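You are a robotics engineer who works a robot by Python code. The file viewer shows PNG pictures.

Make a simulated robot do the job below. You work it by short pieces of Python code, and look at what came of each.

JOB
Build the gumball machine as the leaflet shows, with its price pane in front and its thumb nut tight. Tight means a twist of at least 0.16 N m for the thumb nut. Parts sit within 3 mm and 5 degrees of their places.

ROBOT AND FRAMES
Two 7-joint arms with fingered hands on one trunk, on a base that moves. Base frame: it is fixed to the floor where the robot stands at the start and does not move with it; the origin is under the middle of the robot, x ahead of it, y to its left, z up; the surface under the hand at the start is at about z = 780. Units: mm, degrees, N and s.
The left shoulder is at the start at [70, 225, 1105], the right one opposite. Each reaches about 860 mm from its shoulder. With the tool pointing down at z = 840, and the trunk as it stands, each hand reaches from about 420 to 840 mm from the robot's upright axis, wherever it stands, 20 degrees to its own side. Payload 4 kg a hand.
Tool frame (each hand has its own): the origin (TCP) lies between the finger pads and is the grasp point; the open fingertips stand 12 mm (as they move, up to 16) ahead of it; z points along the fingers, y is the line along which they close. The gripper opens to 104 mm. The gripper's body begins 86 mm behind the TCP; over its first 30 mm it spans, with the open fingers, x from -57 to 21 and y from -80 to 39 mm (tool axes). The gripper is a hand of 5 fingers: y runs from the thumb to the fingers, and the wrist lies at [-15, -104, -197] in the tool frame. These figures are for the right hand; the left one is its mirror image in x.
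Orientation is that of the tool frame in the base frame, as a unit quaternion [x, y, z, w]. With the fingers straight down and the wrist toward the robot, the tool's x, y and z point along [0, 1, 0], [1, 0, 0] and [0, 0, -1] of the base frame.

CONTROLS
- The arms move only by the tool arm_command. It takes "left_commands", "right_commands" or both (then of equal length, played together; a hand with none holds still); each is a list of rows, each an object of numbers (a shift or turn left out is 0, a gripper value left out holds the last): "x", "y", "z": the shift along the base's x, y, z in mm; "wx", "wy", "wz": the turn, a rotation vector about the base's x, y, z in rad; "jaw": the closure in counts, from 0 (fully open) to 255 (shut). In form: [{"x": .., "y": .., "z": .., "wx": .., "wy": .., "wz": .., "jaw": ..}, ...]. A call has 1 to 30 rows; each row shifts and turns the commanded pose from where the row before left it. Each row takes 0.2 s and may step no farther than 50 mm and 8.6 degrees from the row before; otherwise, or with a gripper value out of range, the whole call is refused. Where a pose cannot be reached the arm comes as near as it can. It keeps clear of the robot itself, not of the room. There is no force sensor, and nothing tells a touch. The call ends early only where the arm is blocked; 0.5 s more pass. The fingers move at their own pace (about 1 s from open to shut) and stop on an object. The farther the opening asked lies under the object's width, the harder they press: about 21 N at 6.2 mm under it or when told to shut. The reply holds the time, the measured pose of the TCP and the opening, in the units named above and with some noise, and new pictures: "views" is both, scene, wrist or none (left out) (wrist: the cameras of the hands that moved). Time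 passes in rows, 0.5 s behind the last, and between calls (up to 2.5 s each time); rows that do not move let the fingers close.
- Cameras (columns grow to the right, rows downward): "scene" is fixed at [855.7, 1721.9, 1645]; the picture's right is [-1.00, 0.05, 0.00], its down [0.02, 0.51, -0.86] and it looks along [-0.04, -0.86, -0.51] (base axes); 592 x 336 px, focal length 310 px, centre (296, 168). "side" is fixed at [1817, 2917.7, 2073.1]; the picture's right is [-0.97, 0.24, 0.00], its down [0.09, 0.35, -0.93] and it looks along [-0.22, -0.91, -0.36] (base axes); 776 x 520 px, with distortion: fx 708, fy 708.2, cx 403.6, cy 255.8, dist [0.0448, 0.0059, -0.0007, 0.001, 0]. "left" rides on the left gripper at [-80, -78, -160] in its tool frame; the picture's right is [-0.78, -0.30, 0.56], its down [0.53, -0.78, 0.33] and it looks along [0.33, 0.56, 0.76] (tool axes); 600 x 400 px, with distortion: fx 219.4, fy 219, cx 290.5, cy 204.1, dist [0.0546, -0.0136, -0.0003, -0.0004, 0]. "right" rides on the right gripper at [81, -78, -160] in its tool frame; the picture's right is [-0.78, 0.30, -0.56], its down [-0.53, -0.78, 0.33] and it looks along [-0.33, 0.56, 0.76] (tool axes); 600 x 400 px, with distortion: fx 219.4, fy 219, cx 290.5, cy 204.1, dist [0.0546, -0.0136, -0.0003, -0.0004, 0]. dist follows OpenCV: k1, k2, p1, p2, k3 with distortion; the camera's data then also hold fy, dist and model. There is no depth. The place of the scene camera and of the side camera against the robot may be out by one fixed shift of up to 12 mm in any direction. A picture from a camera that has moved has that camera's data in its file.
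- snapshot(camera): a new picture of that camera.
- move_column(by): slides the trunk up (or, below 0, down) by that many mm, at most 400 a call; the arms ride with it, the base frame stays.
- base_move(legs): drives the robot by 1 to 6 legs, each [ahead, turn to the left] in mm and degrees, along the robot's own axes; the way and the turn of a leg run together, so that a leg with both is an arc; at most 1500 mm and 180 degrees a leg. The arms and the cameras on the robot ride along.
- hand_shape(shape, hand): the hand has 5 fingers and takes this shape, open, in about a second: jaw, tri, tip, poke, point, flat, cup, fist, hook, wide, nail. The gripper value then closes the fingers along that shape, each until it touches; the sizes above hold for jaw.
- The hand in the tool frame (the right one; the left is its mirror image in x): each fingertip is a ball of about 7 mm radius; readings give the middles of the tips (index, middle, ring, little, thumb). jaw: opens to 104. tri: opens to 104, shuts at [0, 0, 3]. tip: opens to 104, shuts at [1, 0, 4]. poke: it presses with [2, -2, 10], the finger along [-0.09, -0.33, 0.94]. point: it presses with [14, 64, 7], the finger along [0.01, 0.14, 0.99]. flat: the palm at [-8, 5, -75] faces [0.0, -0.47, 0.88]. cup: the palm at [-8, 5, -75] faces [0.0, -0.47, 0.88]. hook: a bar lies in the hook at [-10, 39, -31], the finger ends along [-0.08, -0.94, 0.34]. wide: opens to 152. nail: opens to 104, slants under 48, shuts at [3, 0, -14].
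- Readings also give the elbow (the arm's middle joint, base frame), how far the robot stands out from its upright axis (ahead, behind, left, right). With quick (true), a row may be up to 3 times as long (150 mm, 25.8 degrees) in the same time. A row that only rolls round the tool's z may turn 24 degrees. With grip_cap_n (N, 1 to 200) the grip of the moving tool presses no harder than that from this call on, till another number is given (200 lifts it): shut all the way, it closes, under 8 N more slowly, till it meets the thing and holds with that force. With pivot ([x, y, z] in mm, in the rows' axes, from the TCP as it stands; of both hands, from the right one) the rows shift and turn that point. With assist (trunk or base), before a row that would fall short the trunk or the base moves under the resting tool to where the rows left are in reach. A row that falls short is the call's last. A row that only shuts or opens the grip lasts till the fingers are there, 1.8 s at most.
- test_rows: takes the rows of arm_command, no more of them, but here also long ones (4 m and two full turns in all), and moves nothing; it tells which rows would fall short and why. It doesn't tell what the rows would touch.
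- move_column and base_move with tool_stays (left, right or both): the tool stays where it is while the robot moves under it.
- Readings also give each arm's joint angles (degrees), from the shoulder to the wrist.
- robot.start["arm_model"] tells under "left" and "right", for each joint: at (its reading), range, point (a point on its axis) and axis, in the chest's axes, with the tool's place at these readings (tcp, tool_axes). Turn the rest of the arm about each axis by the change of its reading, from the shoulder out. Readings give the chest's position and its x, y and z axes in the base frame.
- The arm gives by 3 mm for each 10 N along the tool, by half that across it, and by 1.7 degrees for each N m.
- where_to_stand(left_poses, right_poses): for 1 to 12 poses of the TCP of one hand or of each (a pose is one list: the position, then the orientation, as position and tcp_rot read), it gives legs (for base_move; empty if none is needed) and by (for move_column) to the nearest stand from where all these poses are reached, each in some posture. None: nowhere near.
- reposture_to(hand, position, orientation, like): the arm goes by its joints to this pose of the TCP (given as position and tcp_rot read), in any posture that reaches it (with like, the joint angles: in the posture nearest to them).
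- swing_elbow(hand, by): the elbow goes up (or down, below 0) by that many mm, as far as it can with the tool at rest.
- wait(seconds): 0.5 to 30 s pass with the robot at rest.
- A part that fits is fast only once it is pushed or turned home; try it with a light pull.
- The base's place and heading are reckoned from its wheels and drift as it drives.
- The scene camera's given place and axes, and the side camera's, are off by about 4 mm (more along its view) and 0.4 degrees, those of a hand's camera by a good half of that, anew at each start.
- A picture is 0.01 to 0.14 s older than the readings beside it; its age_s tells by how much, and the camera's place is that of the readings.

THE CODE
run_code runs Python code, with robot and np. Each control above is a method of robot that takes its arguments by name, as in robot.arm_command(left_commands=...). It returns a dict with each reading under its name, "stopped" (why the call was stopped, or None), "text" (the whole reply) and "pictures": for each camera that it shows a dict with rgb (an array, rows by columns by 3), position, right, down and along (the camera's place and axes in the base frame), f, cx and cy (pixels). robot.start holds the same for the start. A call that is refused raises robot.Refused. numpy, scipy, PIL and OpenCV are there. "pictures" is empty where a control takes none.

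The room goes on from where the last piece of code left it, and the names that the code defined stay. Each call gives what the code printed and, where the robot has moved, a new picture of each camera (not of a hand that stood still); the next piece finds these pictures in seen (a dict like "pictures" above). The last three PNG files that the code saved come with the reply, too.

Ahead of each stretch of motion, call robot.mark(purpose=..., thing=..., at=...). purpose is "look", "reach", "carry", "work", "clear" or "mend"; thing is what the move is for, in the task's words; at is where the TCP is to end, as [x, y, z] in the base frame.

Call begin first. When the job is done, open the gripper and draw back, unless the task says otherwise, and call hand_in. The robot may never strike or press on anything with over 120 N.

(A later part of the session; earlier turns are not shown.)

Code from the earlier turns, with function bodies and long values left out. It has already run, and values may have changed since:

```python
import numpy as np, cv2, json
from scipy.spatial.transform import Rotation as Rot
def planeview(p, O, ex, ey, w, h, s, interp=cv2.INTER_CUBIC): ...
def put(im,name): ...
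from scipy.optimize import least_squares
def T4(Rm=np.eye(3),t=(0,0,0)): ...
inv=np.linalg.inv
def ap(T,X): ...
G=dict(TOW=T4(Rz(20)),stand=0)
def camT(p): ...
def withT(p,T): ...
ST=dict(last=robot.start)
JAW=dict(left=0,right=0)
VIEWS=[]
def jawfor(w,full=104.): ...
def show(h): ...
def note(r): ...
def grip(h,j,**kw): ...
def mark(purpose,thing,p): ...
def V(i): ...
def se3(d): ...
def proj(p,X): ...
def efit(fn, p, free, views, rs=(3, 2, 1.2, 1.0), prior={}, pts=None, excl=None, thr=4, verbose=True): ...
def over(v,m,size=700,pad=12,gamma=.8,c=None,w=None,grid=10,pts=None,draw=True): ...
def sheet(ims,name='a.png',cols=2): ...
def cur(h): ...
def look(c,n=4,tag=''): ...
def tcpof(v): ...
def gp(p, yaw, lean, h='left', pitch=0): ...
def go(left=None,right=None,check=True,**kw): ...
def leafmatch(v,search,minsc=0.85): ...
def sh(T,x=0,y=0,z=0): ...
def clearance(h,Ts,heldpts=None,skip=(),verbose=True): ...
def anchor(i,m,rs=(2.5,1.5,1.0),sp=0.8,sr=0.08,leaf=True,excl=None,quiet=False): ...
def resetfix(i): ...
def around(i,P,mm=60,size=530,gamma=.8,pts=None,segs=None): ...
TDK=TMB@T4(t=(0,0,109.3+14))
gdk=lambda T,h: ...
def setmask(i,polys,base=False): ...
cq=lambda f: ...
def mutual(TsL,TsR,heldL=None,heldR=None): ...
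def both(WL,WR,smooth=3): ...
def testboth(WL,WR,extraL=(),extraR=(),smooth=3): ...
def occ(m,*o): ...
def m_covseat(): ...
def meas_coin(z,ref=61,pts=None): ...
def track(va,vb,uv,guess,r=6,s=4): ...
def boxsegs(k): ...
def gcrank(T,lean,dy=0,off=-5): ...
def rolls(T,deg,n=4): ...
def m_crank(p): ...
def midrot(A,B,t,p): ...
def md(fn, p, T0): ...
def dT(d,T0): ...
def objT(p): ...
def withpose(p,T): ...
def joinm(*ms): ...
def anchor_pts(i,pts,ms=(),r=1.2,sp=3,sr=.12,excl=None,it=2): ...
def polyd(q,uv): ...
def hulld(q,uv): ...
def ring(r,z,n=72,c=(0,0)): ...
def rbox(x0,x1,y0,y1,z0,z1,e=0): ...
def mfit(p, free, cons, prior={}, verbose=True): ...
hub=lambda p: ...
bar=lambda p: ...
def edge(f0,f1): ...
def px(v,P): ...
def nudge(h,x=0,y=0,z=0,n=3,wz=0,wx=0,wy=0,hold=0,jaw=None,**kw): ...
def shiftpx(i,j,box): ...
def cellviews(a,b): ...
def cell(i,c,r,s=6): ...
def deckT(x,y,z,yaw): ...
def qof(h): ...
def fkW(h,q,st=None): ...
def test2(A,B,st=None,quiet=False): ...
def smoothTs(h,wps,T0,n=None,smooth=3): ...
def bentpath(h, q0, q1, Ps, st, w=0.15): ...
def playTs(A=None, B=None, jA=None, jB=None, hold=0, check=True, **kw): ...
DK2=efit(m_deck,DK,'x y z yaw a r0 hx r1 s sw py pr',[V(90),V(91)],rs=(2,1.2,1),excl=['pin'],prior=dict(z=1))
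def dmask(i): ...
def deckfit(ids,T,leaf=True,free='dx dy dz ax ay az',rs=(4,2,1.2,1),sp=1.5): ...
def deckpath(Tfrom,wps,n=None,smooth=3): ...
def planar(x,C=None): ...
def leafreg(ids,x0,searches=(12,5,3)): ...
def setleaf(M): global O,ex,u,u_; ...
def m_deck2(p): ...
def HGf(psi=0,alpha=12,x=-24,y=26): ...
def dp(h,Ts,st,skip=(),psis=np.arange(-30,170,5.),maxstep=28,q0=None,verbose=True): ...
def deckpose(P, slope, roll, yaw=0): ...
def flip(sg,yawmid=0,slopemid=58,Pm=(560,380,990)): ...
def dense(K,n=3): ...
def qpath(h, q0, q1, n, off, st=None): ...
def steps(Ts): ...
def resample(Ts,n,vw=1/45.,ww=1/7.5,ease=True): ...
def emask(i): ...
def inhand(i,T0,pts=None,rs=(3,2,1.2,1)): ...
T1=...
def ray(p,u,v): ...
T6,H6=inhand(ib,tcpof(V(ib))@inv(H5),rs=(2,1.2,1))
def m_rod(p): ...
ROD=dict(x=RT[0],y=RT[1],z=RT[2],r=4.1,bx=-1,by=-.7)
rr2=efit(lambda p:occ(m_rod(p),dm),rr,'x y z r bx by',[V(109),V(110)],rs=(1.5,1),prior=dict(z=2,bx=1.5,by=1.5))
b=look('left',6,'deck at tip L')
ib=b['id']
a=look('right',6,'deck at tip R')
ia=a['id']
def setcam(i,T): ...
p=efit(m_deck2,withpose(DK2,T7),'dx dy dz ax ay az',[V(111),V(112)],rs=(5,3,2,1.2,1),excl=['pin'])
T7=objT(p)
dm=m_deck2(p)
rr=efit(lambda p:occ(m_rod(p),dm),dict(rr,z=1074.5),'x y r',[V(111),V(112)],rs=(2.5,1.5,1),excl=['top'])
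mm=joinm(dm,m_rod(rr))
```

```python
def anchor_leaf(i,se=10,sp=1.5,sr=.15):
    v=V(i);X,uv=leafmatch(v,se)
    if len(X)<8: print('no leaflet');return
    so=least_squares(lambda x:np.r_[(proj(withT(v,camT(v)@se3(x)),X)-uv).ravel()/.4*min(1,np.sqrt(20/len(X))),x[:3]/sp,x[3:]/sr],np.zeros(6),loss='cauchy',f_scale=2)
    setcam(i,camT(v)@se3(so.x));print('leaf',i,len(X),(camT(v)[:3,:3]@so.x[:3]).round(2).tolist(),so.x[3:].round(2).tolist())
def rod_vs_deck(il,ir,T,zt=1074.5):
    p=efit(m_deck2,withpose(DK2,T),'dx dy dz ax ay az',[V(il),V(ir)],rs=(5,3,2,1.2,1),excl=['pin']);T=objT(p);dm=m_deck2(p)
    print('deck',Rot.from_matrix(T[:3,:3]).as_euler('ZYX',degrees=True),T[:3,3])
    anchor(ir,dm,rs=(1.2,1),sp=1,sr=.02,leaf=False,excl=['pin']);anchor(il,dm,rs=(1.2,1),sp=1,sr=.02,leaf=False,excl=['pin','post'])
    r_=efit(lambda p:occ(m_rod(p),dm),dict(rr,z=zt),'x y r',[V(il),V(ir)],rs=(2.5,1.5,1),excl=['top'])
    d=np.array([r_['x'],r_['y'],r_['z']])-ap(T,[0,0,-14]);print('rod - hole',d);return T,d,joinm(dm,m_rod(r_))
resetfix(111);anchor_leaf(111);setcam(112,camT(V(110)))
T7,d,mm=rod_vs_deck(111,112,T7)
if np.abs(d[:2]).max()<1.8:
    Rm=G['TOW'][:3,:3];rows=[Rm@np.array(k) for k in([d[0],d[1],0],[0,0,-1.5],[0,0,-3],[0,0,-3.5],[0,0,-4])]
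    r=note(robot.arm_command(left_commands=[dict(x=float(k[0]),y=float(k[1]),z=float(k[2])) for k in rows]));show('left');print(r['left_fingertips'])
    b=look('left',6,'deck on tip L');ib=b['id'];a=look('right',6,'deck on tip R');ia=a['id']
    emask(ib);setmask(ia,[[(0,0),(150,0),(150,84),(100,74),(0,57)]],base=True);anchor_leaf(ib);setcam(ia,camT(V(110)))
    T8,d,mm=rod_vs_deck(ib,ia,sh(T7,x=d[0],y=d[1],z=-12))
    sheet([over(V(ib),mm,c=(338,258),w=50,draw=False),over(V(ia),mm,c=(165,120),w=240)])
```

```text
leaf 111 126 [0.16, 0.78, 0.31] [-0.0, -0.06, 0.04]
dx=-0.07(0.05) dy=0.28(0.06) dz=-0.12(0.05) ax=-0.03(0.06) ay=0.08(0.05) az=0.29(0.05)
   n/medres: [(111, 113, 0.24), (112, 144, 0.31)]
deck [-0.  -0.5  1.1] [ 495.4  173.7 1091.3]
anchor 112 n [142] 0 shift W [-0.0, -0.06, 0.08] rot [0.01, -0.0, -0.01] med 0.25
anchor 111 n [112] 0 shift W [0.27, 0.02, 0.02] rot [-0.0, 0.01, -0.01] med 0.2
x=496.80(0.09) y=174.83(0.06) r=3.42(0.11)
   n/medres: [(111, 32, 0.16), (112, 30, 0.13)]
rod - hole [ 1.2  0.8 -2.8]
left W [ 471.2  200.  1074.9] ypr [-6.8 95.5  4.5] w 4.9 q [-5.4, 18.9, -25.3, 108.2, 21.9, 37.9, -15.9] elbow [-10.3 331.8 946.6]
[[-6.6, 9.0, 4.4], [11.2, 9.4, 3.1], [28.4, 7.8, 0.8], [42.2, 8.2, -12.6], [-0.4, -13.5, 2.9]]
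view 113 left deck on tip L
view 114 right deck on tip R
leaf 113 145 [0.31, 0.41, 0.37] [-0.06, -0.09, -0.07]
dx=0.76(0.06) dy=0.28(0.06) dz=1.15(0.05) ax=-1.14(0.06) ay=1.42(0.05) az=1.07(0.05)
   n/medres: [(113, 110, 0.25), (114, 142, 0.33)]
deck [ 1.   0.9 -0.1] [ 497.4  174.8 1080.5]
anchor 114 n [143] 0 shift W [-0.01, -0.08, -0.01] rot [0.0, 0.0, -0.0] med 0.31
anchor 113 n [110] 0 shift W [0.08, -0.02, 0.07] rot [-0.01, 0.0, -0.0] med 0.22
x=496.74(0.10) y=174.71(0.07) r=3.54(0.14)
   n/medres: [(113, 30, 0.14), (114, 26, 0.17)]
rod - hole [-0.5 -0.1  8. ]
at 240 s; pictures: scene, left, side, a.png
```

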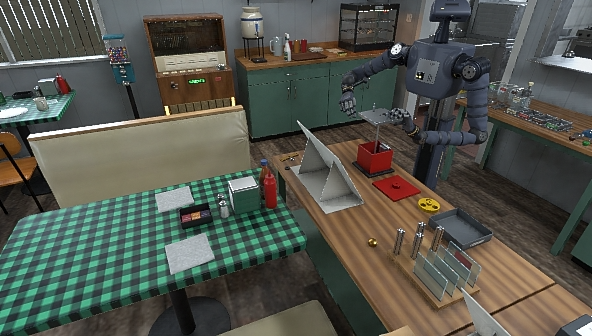

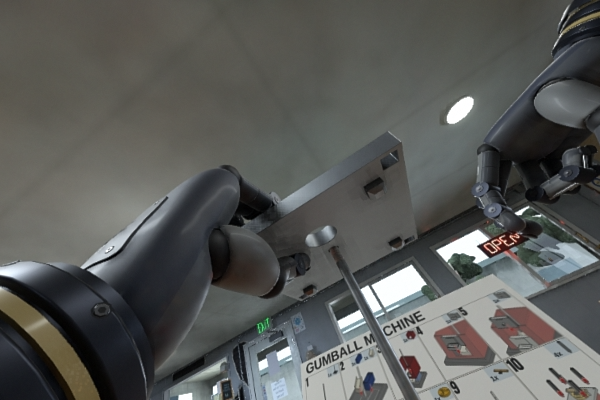

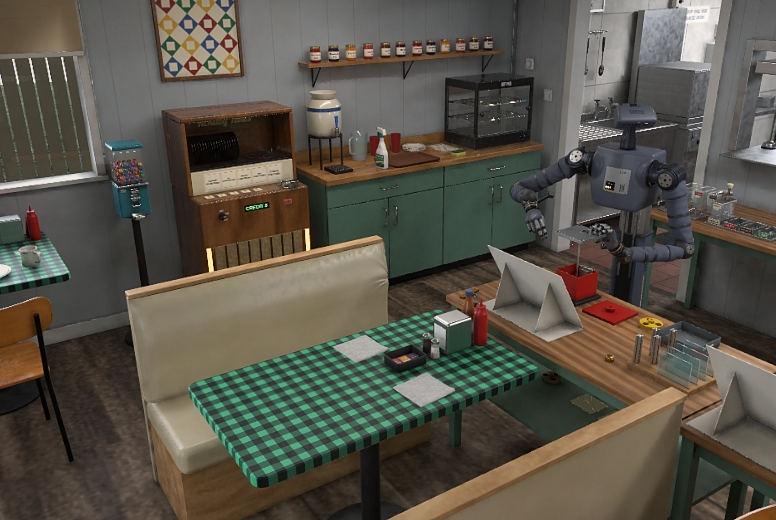

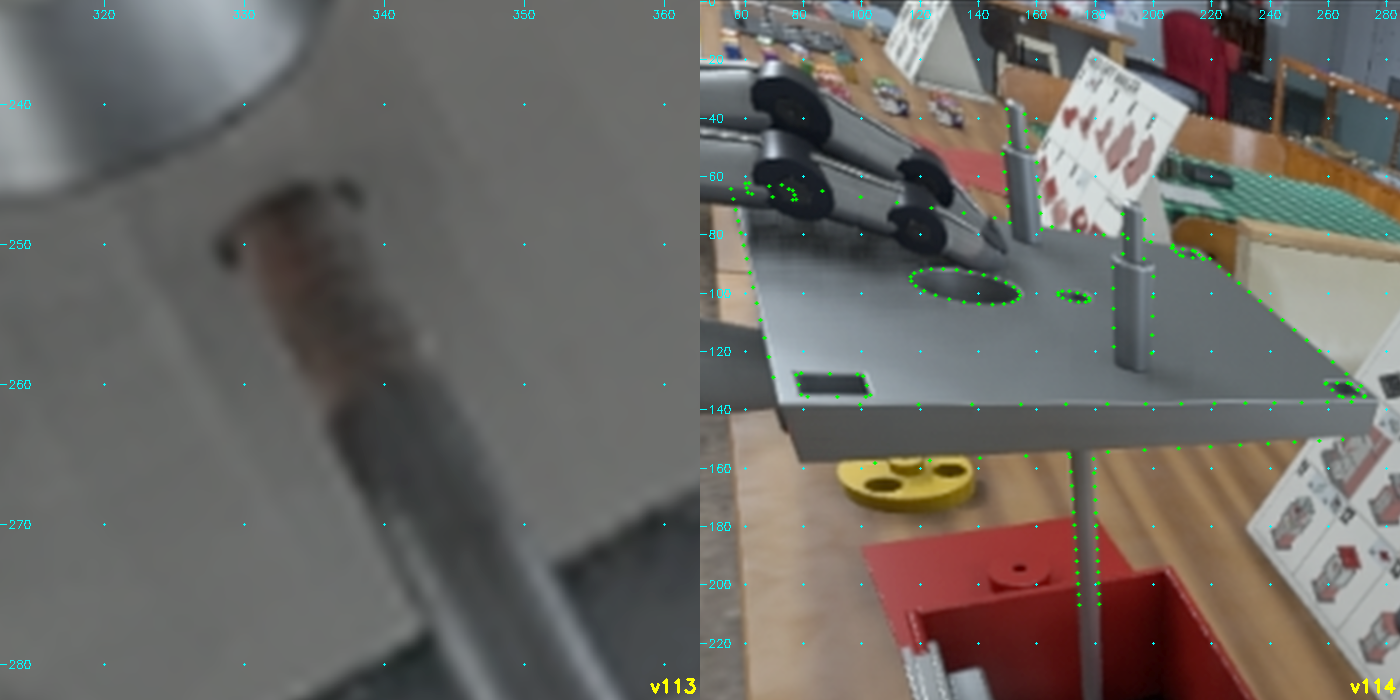

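```python
def rel(h,rows,**kw):
    Rm=G['TOW'][:3,:3];out=[]
    for k in rows:
        d=Rm@np.array(k[:3],float);row=dict(x=float(d[0]),y=float(d[1]),z=float(d[2]))
        if len(k)>3 and k[3] is not None: row['jaw']=int(k[3]);JAW[h]=int(k[3])
        out.append(row)
    r=note(robot.arm_command(**{h+'_commands':out},**kw));show(h);return r
r=rel('left',[(-.4,-.1,-3),(0,0,-5),(0,0,-5),(0,0,-5),(0,0,-4)]);print(r['left_fingertips'])
b=look('left',6,'deck on rod L');ib=b['id'];a=look('right',6,'deck on rod R');ia=a['id']
emask(ib);setmask(ia,[[(0,0),(150,0),(153,104),(100,94),(0,77)]],base=True);anchor_leaf(ib);setcam(ia,camT(V(110)))
T9,d,mm=rod_vs_deck(ib,ia,sh(T8,z=-22))
sheet([over(V(ib),mm,c=(338,258),w=50,draw=False),over(V(ia),mm,c=(165,120),w=240)])
L=cur('left');zs=[1000,985,970,955];clearance('left',[sh(L,z=z-T9[2,3]) for z in zs],skip=('rod',))
```

```text
left W [ 470.   200.7 1052.5] ypr [-6.8 95.5  4.5] w 5.1 q [-5.4, 19.0, -26.3, 104.1, 21.0, 42.2, -15.0] elbow [-10.3 331.8 946.6]
[[-7.2, 8.9, 3.6], [11.2, 9.4, 3.1], [27.3, 8.6, 0.2], [42.2, 8.2, -12.6], [-0.4, -13.5, 2.9]]
view 115 left deck on rod L
view 116 right deck on rod R
leaf 115 176 [0.95, 0.4, 0.24] [-0.08, -0.07, -0.07]
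dx=-0.87(0.05) dy=0.07(0.06) dz=-1.29(0.05) ax=1.56(0.06) ay=-0.65(0.05) az=-0.68(0.05)
   n/medres: [(115, 113, 0.24), (116, 143, 0.27)]
deck [0.4 0.2 1.5] [ 496.6  174.9 1057.2]
anchor 116 n [143] 0 shift W [-0.01, -0.16, 0.07] rot [0.0, -0.0, -0.0] med 0.25
anchor 115 n [113] 0 shift W [0.02, 0.01, 0.02] rot [-0.0, 0.0, -0.0] med 0.2
x=496.80(0.10) y=174.81(0.07) r=3.82(0.12)
   n/medres: [(115, 30, 0.21), (116, 24, 0.14)]
rod - hole [ 0.3 -0.5 31.3]
hand [24, 10, -5, -16]
held [0, 0, 0, 0]
at 241 s; pictures: scene, left, side, a.png
```

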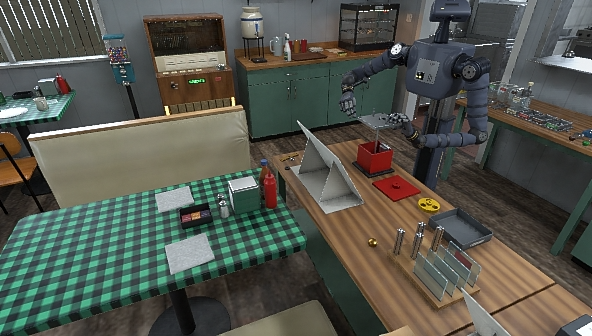

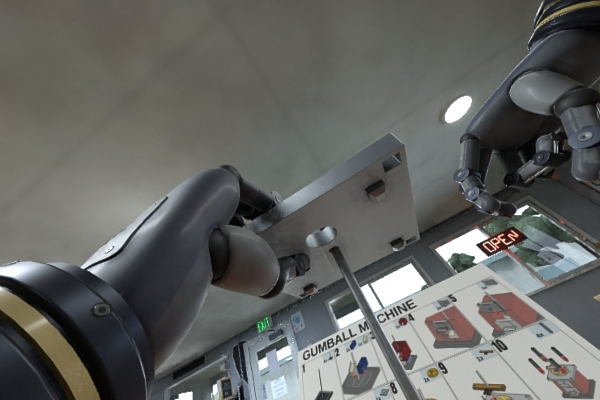

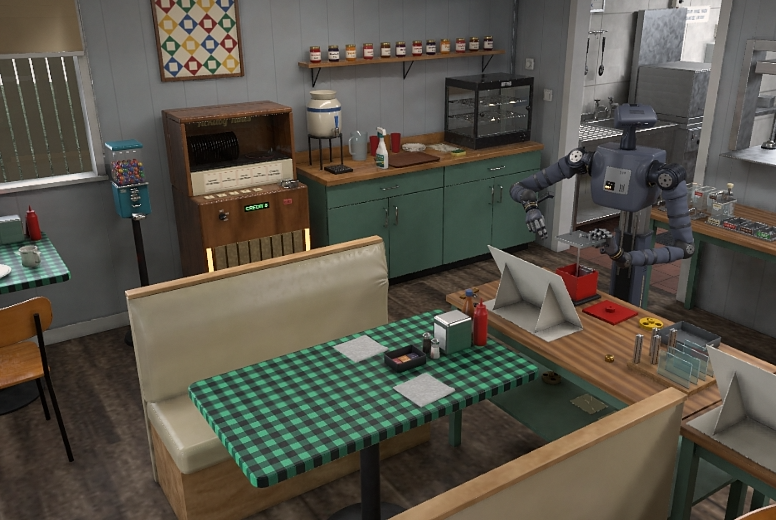

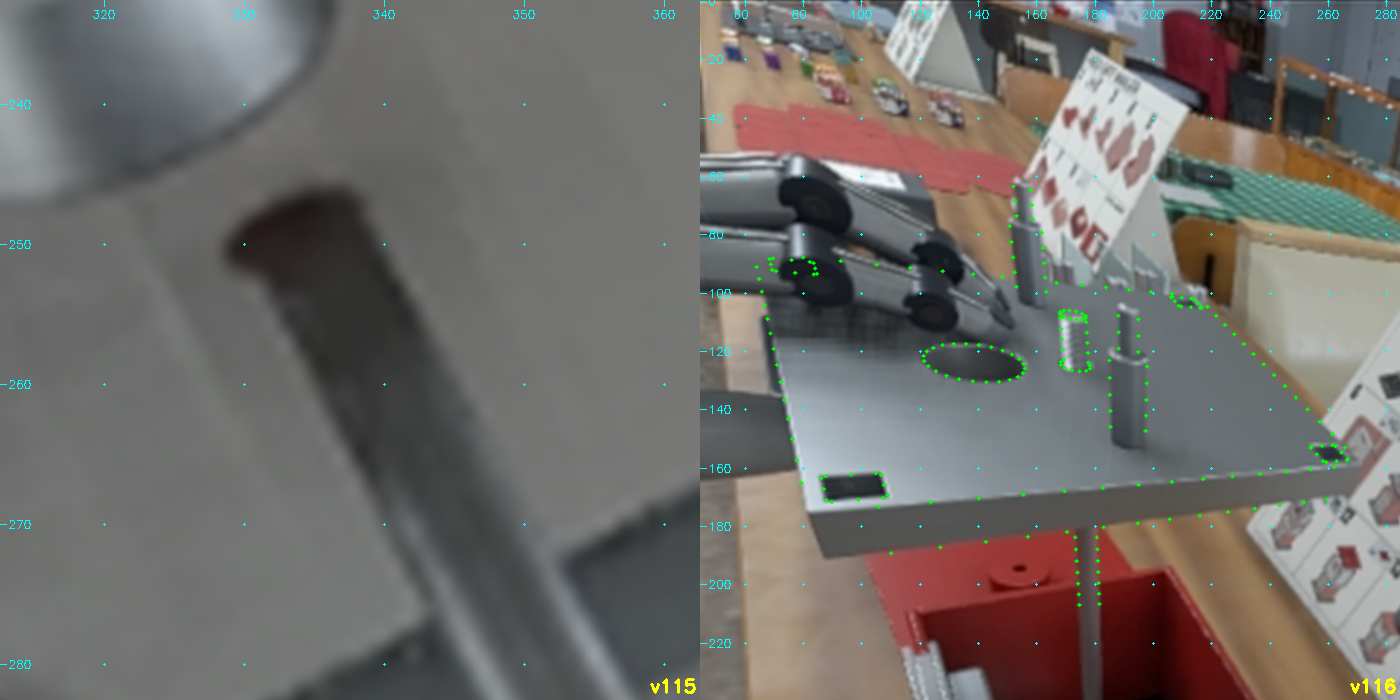

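```python
ZD=1004
Dh=deckT(495.3,174.6,ZD,0);L=cur('left');tl=sh(L,z=ZD-T9[2,3])
offR=tcpof(V(110))[:3,3]-cur('right')[:3,3];print(offR)
GRp=gdk(Dh,'right');pre=sh(GRp,y=-30,z=22)
WL=[(tl,9,None)];WR=[(midrot(cur('right'),pre,.55,[518,50,1052]),14,None,4.5),(pre,10,None,4.5)]
testboth(WL,WR,extraR=[GRp]);A,B=both(WL,WR);print(mutual(A,B),[round(b[2,3]-(a[2,3]+5)) for a,b in zip(A,B)],[round(b[1,3]) for b in B])
go(left=WL,right=WR);print(ST['last']['left_fingertips'])
b=look('left',4,'deck handover L');ib=b['id'];a=look('right',4,'deck handover R');ia=a['id']
emask(ib);anchor_leaf(ib);anchor_leaf(ia)
Tg=tcpof(V(ib))@inv(tcpof(V(115)))@T9
sheet([over(V(ib),m_deck2(withpose(DK2,Tg))),over(V(ia),m_deck2(withpose(DK2,Tg)))])
```

```text
[2.9 1.1 1.1]
every row is in reach
left 
[174, 172, 164, 153, 143, 134, 123, 112, 101, 91, 84, 81] [-33, -29, -20, -7, 5, 16, 23, 28, 32, 37, 40, 42] [12, 14, 21, 31, 40, 49, 58, 67, 76, 84, 91, 93]
left W [471.5 201.4 999.6] ypr [-6.9 95.5  4.4] w 5.0 q [-4.2, 18.1, -28.5, 93.4, 19.0, 51.5, -12.8] elbow [ -1.5 331.4 946.8]
   err [1.5 0.6 0.3] [-0. -0. -0.] rows 11
right W [ 494.5   92.6 1046.9] ypr [15.7  0.4 20. ] w 43.1 q [49.1, 26.6, -50.8, 120.5, 35.3, -89.2, 69.1] elbow [ 377.4 -281.6 1075. ]
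   err [-0.8 -0.3  0.9] [ 0.1 -0.4  0.5] rows 11
[[-8.8, 9.1, 3.5], [11.2, 9.4, 3.1], [27.5, 8.8, -0.4], [40.7, 9.1, -12.6], [-0.4, -13.5, 2.9]]
view 117 left deck handover L
view 118 right deck handover R
leaf 117 205 [0.23, 0.22, 0.16] [-0.06, -0.05, -0.05]
leaf 118 380 [0.6, 0.07, -0.28] [0.01, 0.03, -0.01]
at 244 s; pictures: scene, right, left, side, a.png
```

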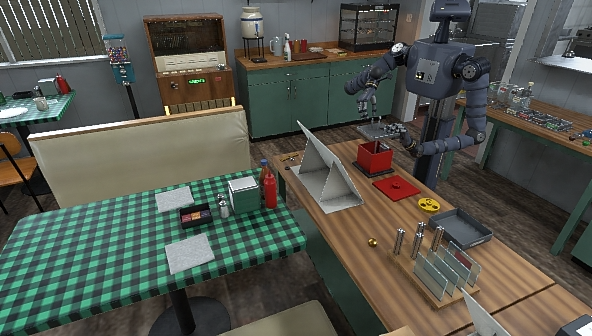

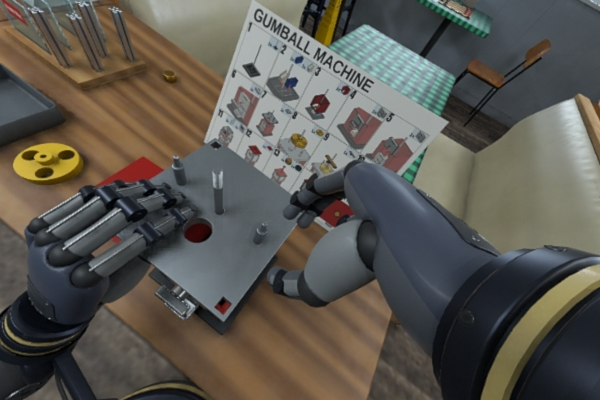

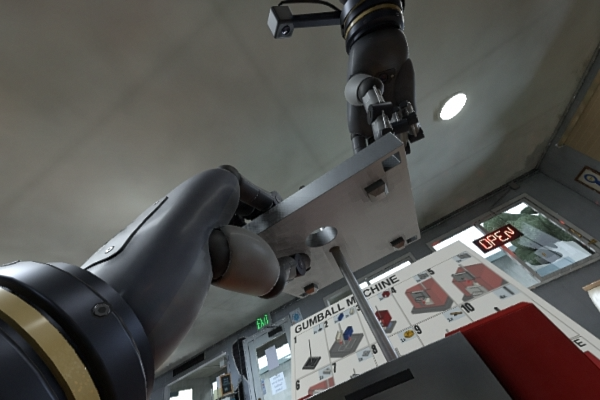

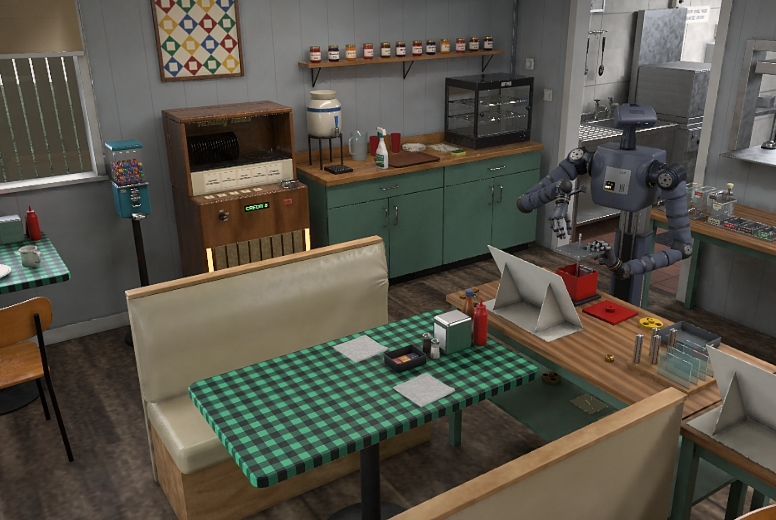

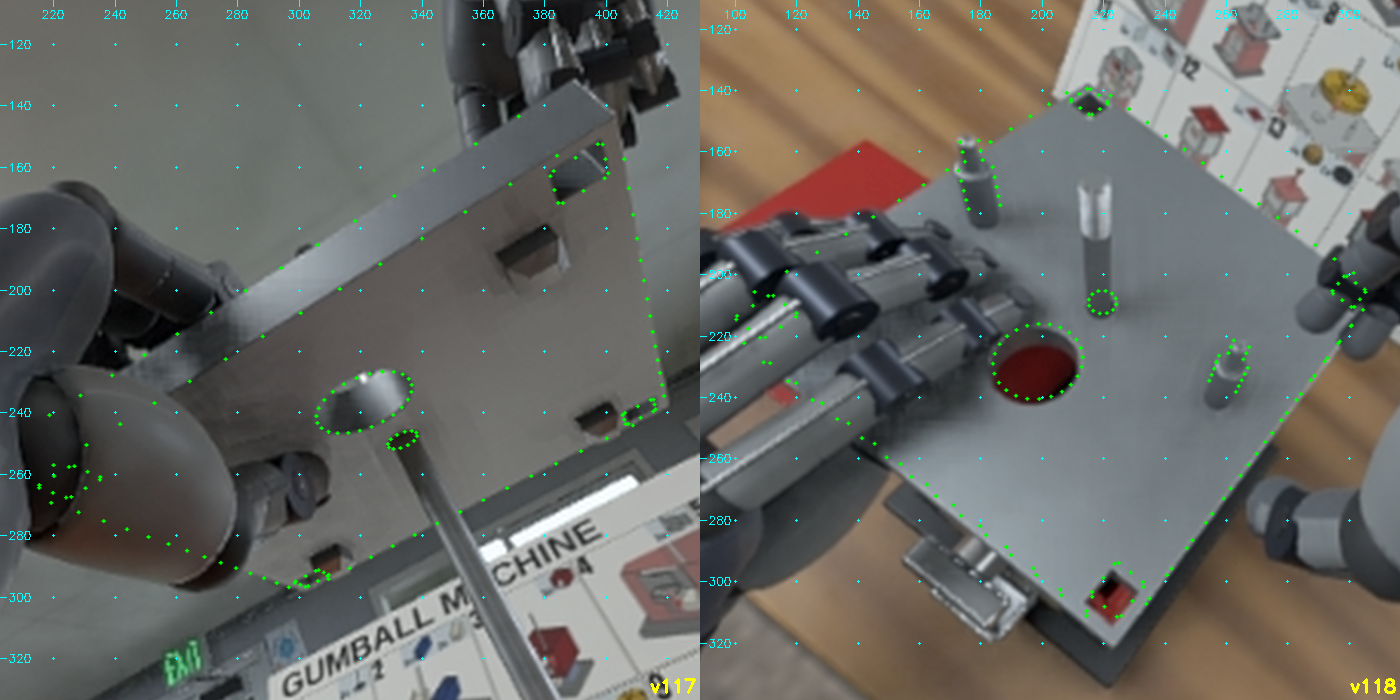

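```python
setmask(118,[[(0,170),(150,175),(195,200),(198,215),(180,232),(150,250),(100,340),(0,400)]],base=True)
p=efit(m_deck2,withpose(DK2,Tg),'dx dy dz ax ay az',[V(117),V(118)],rs=(4,2,1.2,1),excl=['pin']);T10=objT(p);print(Rot.from_matrix(T10[:3,:3]).as_euler('ZYX',degrees=True),T10[:3,3])
anchor(118,m_deck2(p),rs=(1.2,1),sp=1.5,sr=.03,leaf=False,excl=['pin'])
GRp=gp(ap(T10,[0,-52,19]),15,20,'right')@T4(t=(-1.4,0,0))
tg=GRp@inv(tcpof(V(118)))@cur('right');print(tg[:3,3]-cur('right')[:3,3])
mark('reach','deck',tg)
go(right=[(sh(tg,y=-8,z=3),12,None),(tg,6,jawfor(28))],smooth=2)
grip('right',255,grip_cap_n=10)
a=look('right',4,'post pinch');ia=a['id'];put(around(ia,ap(T10,[0,-52,20]),45,size=700),'a.png')
```

```text
dx=-1.75(0.05) dy=-0.51(0.06) dz=-0.64(0.06) ax=-0.03(0.08) ay=-0.17(0.05) az=-0.48(0.06)
   n/medres: [(117, 107, 0.33), (118, 130, 0.24)]
[-0.2 -0.   1.4] [ 495.6  174.7 1003.7]
anchor 118 n [130] 0 shift W [0.1, 0.33, -0.39] rot [0.01, 0.0, -0.0] med 0.18
[  0.5  28.1 -25.4]
right W [ 495.4  120.9 1020.9] ypr [15.  -0.1 20.2] w 30.2 q [47.8, 22.4, -54.0, 116.0, 30.6, -87.0, 70.1] elbow [ 373.1 -258.9 1061.6]
   err [ 0.4  0.3 -0.6] [ 0.2  0.1 -0. ] rows 5
right W [ 494.   120.1 1021.6] ypr [15.  -0.1 20.2] w 1.1 q [47.8, 22.5, -54.0, 116.1, 30.6, -87.0, 70.1] elbow [ 373.1 -258.9 1061.6]
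   tips [[8.6, 7.0, 3.8], [-8.6, 8.3, 4.2], [-25.6, -7.1, -59.9], [-35.7, -7.7, -64.6], [-0.2, -8.6, 2.3]]
view 119 right post pinch
at 247 s; pictures: scene, right, side, a.png
```

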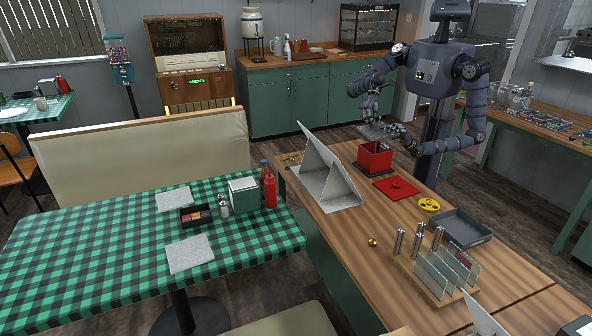

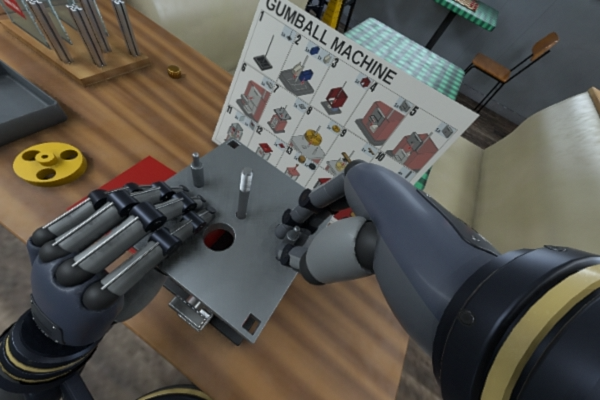

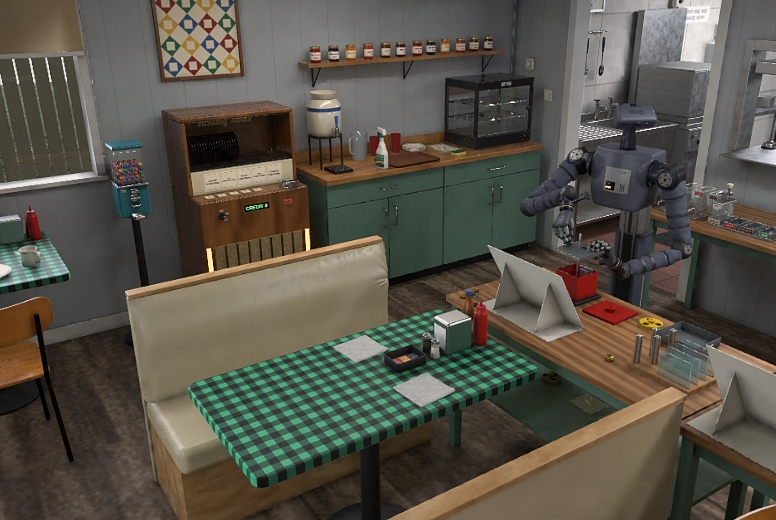

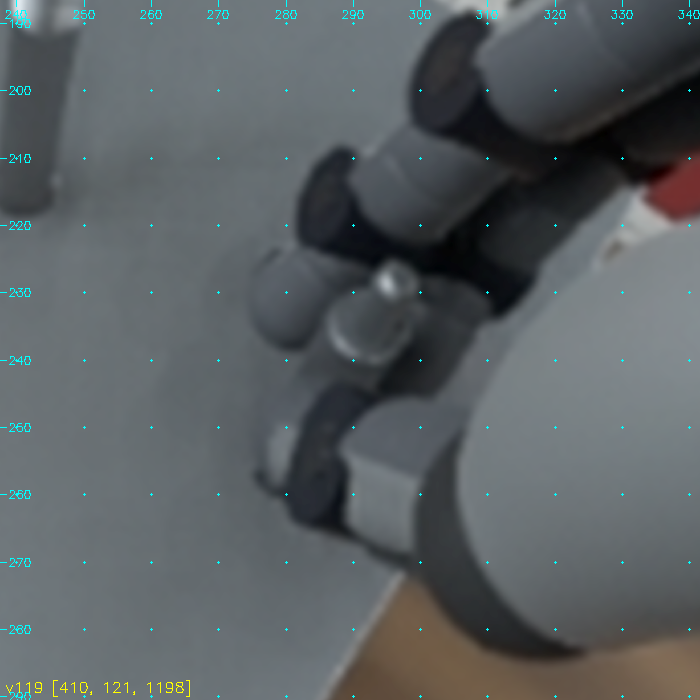

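```python
mark('clear','deck',sh(cur('left'),x=-88))
r=rel('left',[(0,0,0,jawfor(24)),(0,0,0,jawfor(40)),(0,0,0,jawfor(48)),(-8,0,0),(-22,0,0),(-30,0,0),(-20,0,0),(-8,0,0)])
r=ST['last'];print(r['right_fingertips'])
b=look('left',4,'deck by post L');ib=b['id'];a=look('right',4,'deck by post R');ia=a['id']
anchor_leaf(ib);anchor_leaf(ia);setmask(ia,[[(268,222),(300,190),(330,200),(330,290),(272,272)]],base=True)
p=efit(m_deck2,withpose(DK2,T10),'dx dy dz ax ay az',[V(ia),V(ib)],rs=(8,5,3,2,1.2,1),excl=['pin']);T11=objT(p);print(Rot.from_matrix(T11[:3,:3]).as_euler('ZYX',degrees=True),T11[:3,3])
sheet([over(V(ib),m_deck2(p)),over(V(ia),m_deck2(p))])
```

```text
left W [ 383.6  200.2 1001.9] ypr [-6.8 95.7  4.3] w 47.8 q [-18.1, 23.6, -27.8, 104.6, 19.2, 55.8, -16.3] elbow [-81.1 340.7 965.4]
[[8.6, 7.9, 4.0], [-8.6, 8.3, 4.2], [-24.6, -5.8, -65.6], [-36.4, -6.0, -70.3], [-0.5, -8.3, 3.3]]
view 120 left deck by post L
view 121 right deck by post R
leaf 120 202 [0.29, 0.64, -0.04] [-0.11, -0.05, -0.03]
leaf 121 386 [0.69, 0.54, 0.09] [0.04, 0.02, -0.06]
dx=0.54(0.06) dy=1.03(0.09) dz=-3.30(0.14) ax=-2.15(0.18) ay=1.44(0.15) az=-0.97(0.07)
   n/medres: [(121, 98, 0.38), (120, 58, 0.45)]
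[-1.1  1.4 -0.7] [ 496.1  175.8 1000.3]
at 251 s; pictures: scene, left, side, a.png
```

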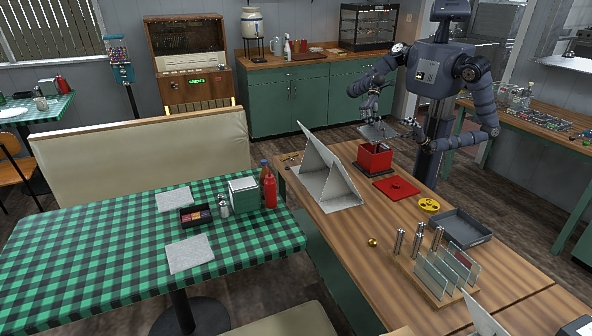

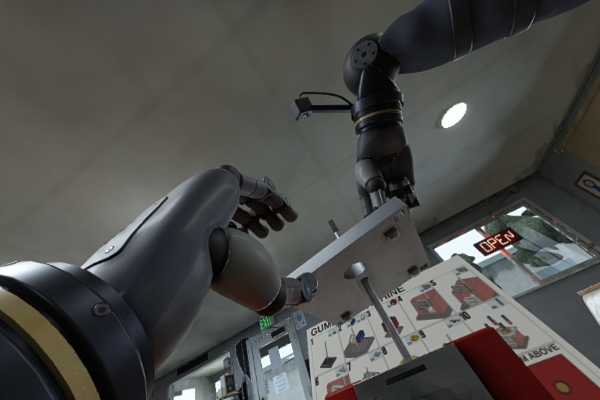

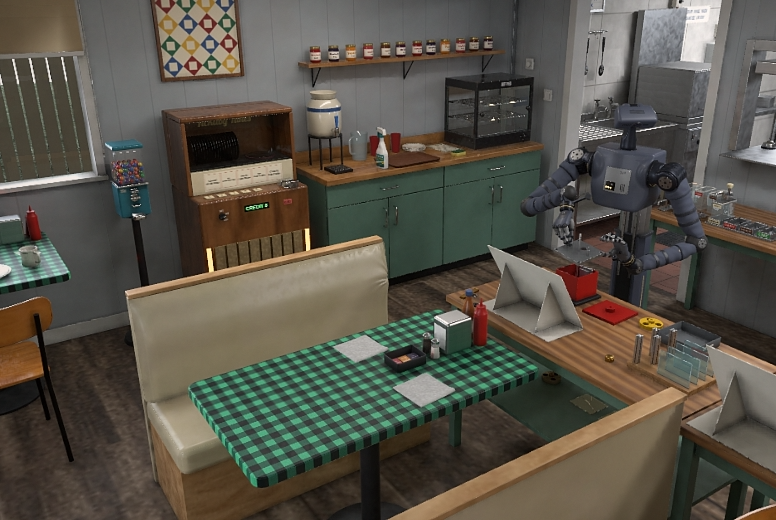

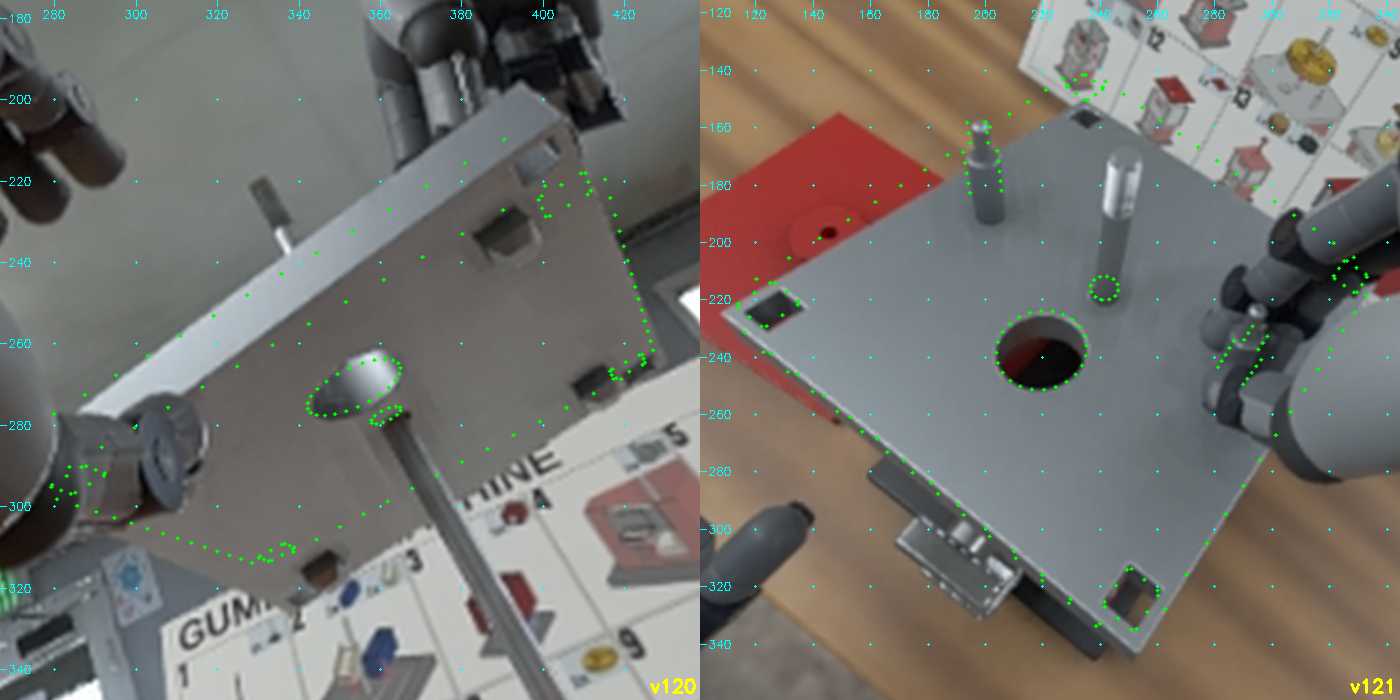

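```python
cons=[(V(121),'pt',lambda p:[[-66,66,0],[66,66,0],[-66,-66,0],[-29,0,0],[-75,75,0],[75,75,0],[-75,-75,0]],[(126,223.3),(235.5,156.5),(250.5,324),(219.5,238),(108.5,225),(235,150.5),(252.5,346)],.7),
(V(120),'pt',lambda p:[[-66,-66,-14],[-29,0,-14],[-75,-75,0],[-75,-75,-14],[75,-75,-14]],[(398.5,215),(354,270),(393,196),(405,204.5),(430.5,263)],.7)]
p=mfit(withpose(DK2,T10),'dx dy dz ax ay az',cons,verbose=False);setmask(120,[[(270,272),(320,272),(322,305),(270,315)]],base=True)
p=efit(m_deck2,p,'dx dy dz ax ay az',[V(121),V(120)],rs=(2,1.2,1),excl=['pin']);T11=objT(p);print(Rot.from_matrix(T11[:3,:3]).as_euler('ZYX',degrees=True),T11[:3,3])
anchor(121,m_deck2(p),rs=(1.2,1),sp=1.5,sr=.03,leaf=False,excl=['pin'])
print('pegs',ap(T11,[[x,y,-23] for x in(-53,53) for y in(-53,53)]),'pinch',ap(T11,[0,-52,17]),'tcp',tcpof(V(121))[:3,3],cur('right')[:3,3])
put(planeview(V(101),ap(T1,[-80,-80,-14]),T1[:3,1],T1[:3,0],160,160,5),'b.png')
sheet([over(V(120),m_deck2(p)),over(V(121),m_deck2(p))])
```

```text
dx=-0.08(0.04) dy=0.41(0.06) dz=-6.81(0.06) ax=-7.89(0.07) ay=6.60(0.06) az=-1.82(0.04)
   n/medres: [(121, 140, 0.18), (120, 128, 0.3)]
[-2.   6.6 -6.5] [495.5 175.2 996.8]
anchor 121 n [139] 0 shift W [0.01, 0.16, -0.22] rot [0.01, 0.0, -0.01] med 0.14
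pegs [[439.  121.8 986.2]
 [441.3 227.1 974.3]
 [544.3 118.2 974. ]
 [546.5 223.5 962.1]] pinch [ 496.4  125.3 1019.4] tcp [ 495.4  122.3 1019.4] [ 494.5  121.6 1019.4]
at 251 s; pictures: b.png, a.png
```

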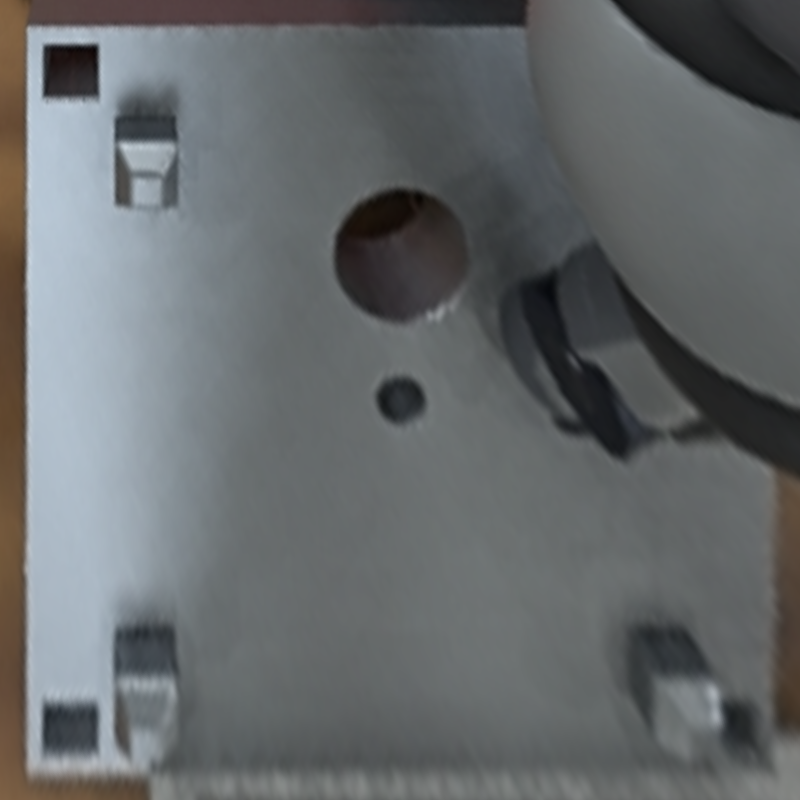

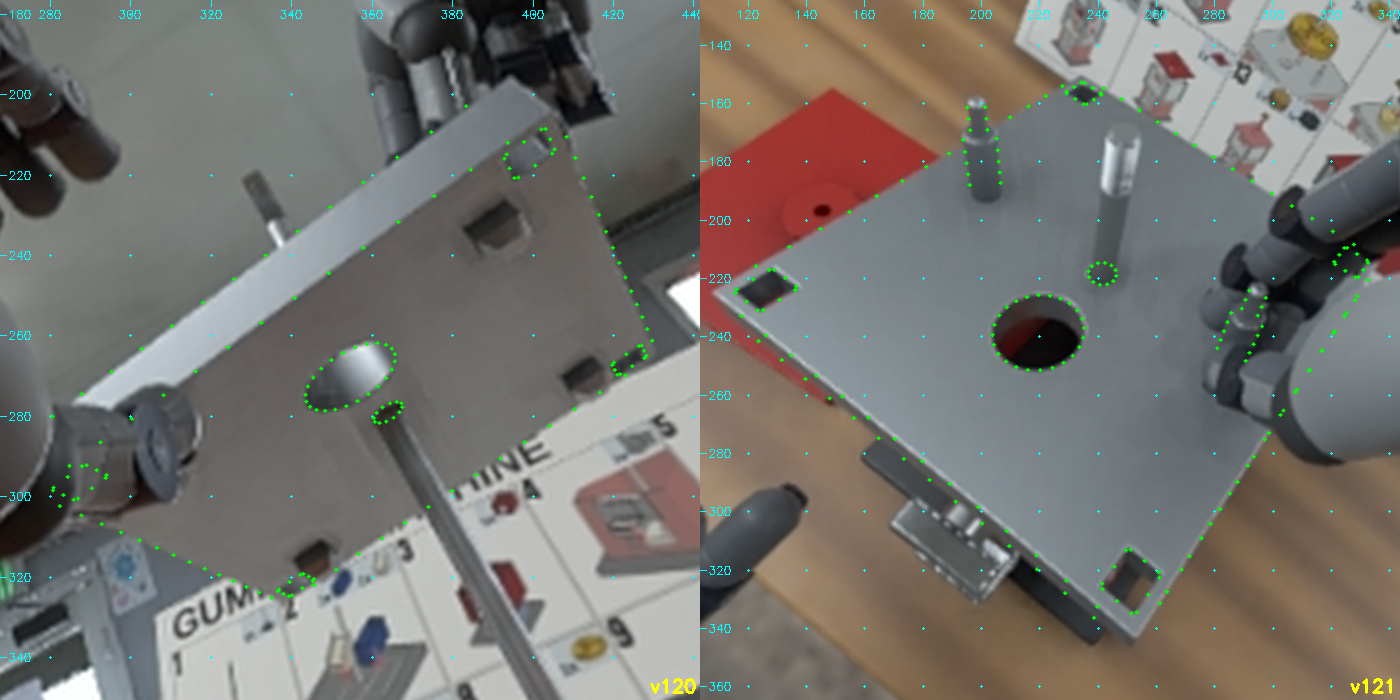

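```python
mark('carry','deck',sh(cur('right'),z=-80))
r=rel('right',[(0,0,-4),(0,0,-9),(0,0,-12),(0,0,-12),(0,0,-10),(0,-.3,-7),(-.2,-.3,-5),(-.3,-.4,-4),(-.3,-.4,-4),(-.3,-.3,-4),(-.2,-.3,-3),(0,0,-3),(0,0,-2.5)]);print(r['right_fingertips'])
b=look('left',4,'deck down L');ib=b['id'];a=look('right',4,'deck down R');ia=a['id']
setcam(ib,camT(V(120)));anchor_leaf(ia);setmask(ia,[[(268,222),(300,190),(330,200),(330,290),(272,272)]],base=True);setmask(ib,[[(270,272),(320,272),(322,305),(270,315)]],base=True)
p=efit(m_deck2,withpose(DK2,TDK),'dx dy dz ax ay az',[V(ia),V(ib)],rs=(5,3,2,1.2,1),excl=['pin']);T12=objT(p);print(Rot.from_matrix(T12[:3,:3]).as_euler('ZYX',degrees=True),T12[:3,3])
sheet([over(V(ib),m_deck2(p)),over(V(ia),m_deck2(p))])
```

```text
right W [492.8 118.8 940.5] ypr [15.  -0.1 20.1] w 0.6 q [40.1, 24.5, -58.4, 111.7, 23.2, -76.0, 70.0] elbow [ 341.9 -275.  1033.7]
[[7.8, 6.3, 4.4], [-8.6, 8.3, 4.2], [-24.6, -5.8, -65.6], [-36.4, -6.0, -70.3], [-1.1, -7.2, 2.8]]
view 122 left deck down L
view 123 right deck down R
leaf 123 326 [1.59, 0.72, -0.13] [0.04, 0.01, -0.03]
dx=0.97(0.05) dy=0.46(0.08) dz=-1.02(0.04) ax=0.12(0.06) ay=-0.35(0.04) az=0.20(0.06)
   n/medres: [(123, 123, 0.29), (122, 107, 0.29)]
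[ 0.1 -0.4  0.1] [495.2 174.8 919.9]
at 254 s; pictures: scene, right, side, a.png
```

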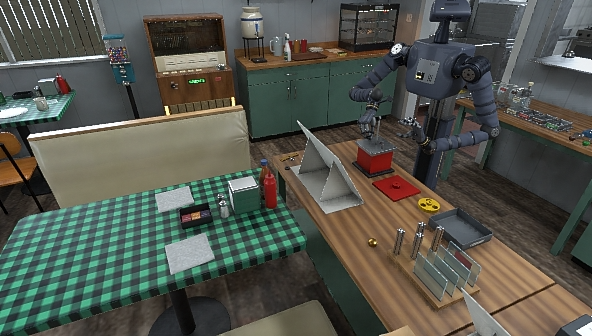

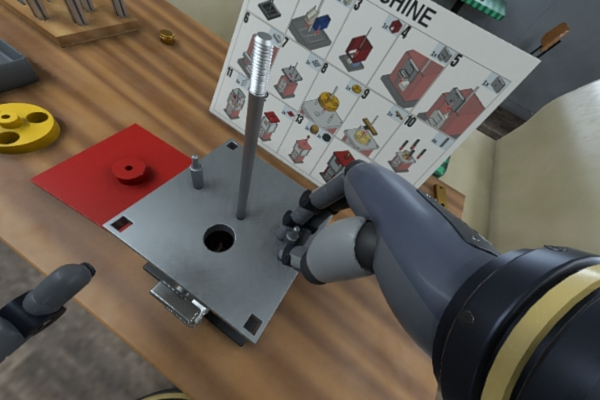

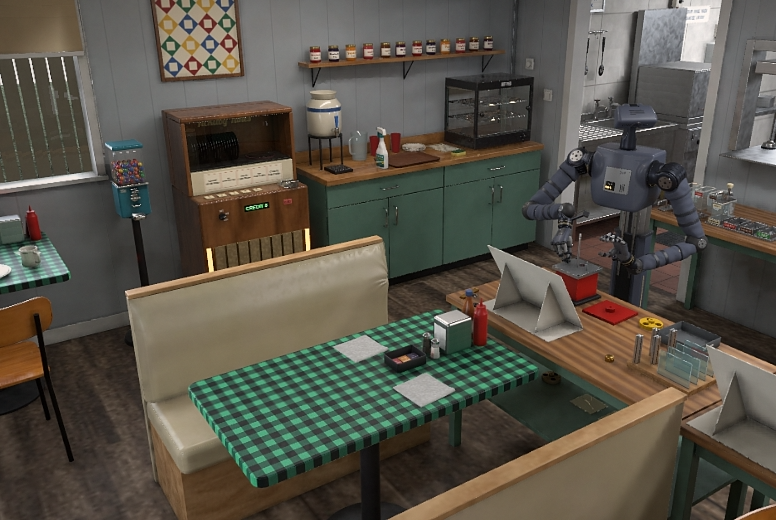

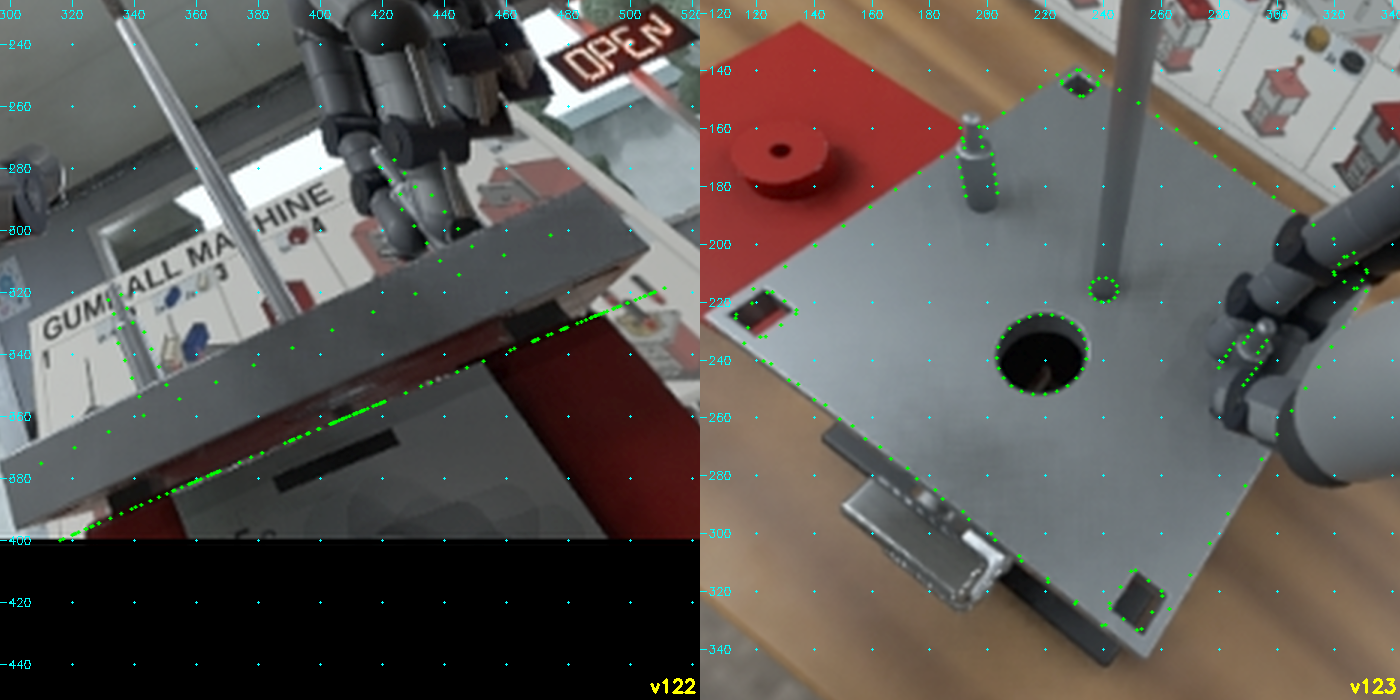

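```python
r=rel('right',[(.5,.5,-1.5),(0,0,-1.8),(0,0,0,jawfor(8)),(0,0,0,jawfor(20)),(0,0,0,jawfor(34))])
b=look('left',4,'deck seated L');ib=b['id'];a=look('right',4,'deck seated R');ia=a['id']
setcam(ib,camT(V(120)));anchor_leaf(ia);setmask(ia,[[(268,222),(300,190),(330,200),(330,290),(272,280)]],base=True);setmask(ib,[[(270,272),(320,272),(322,305),(270,315)]],base=True)
p=withpose(DK2,sh(TDK,x=.8,y=.4))
sheet([over(V(ib),m_deck2(p)),over(V(ia),m_deck2(p))])
```

```text
right W [493.3 118.8 938.3] ypr [15.  -0.  20.2] w 31.7 q [39.9, 24.5, -58.5, 111.5, 23.1, -75.6, 70.0] elbow [ 342.4 -279.4 1032. ]
view 124 left deck seated L
view 125 right deck seated R
leaf 125 319 [0.94, 0.64, -0.3] [0.03, -0.03, -0.03]
at 256 s; pictures: scene, right, side, a.png
```

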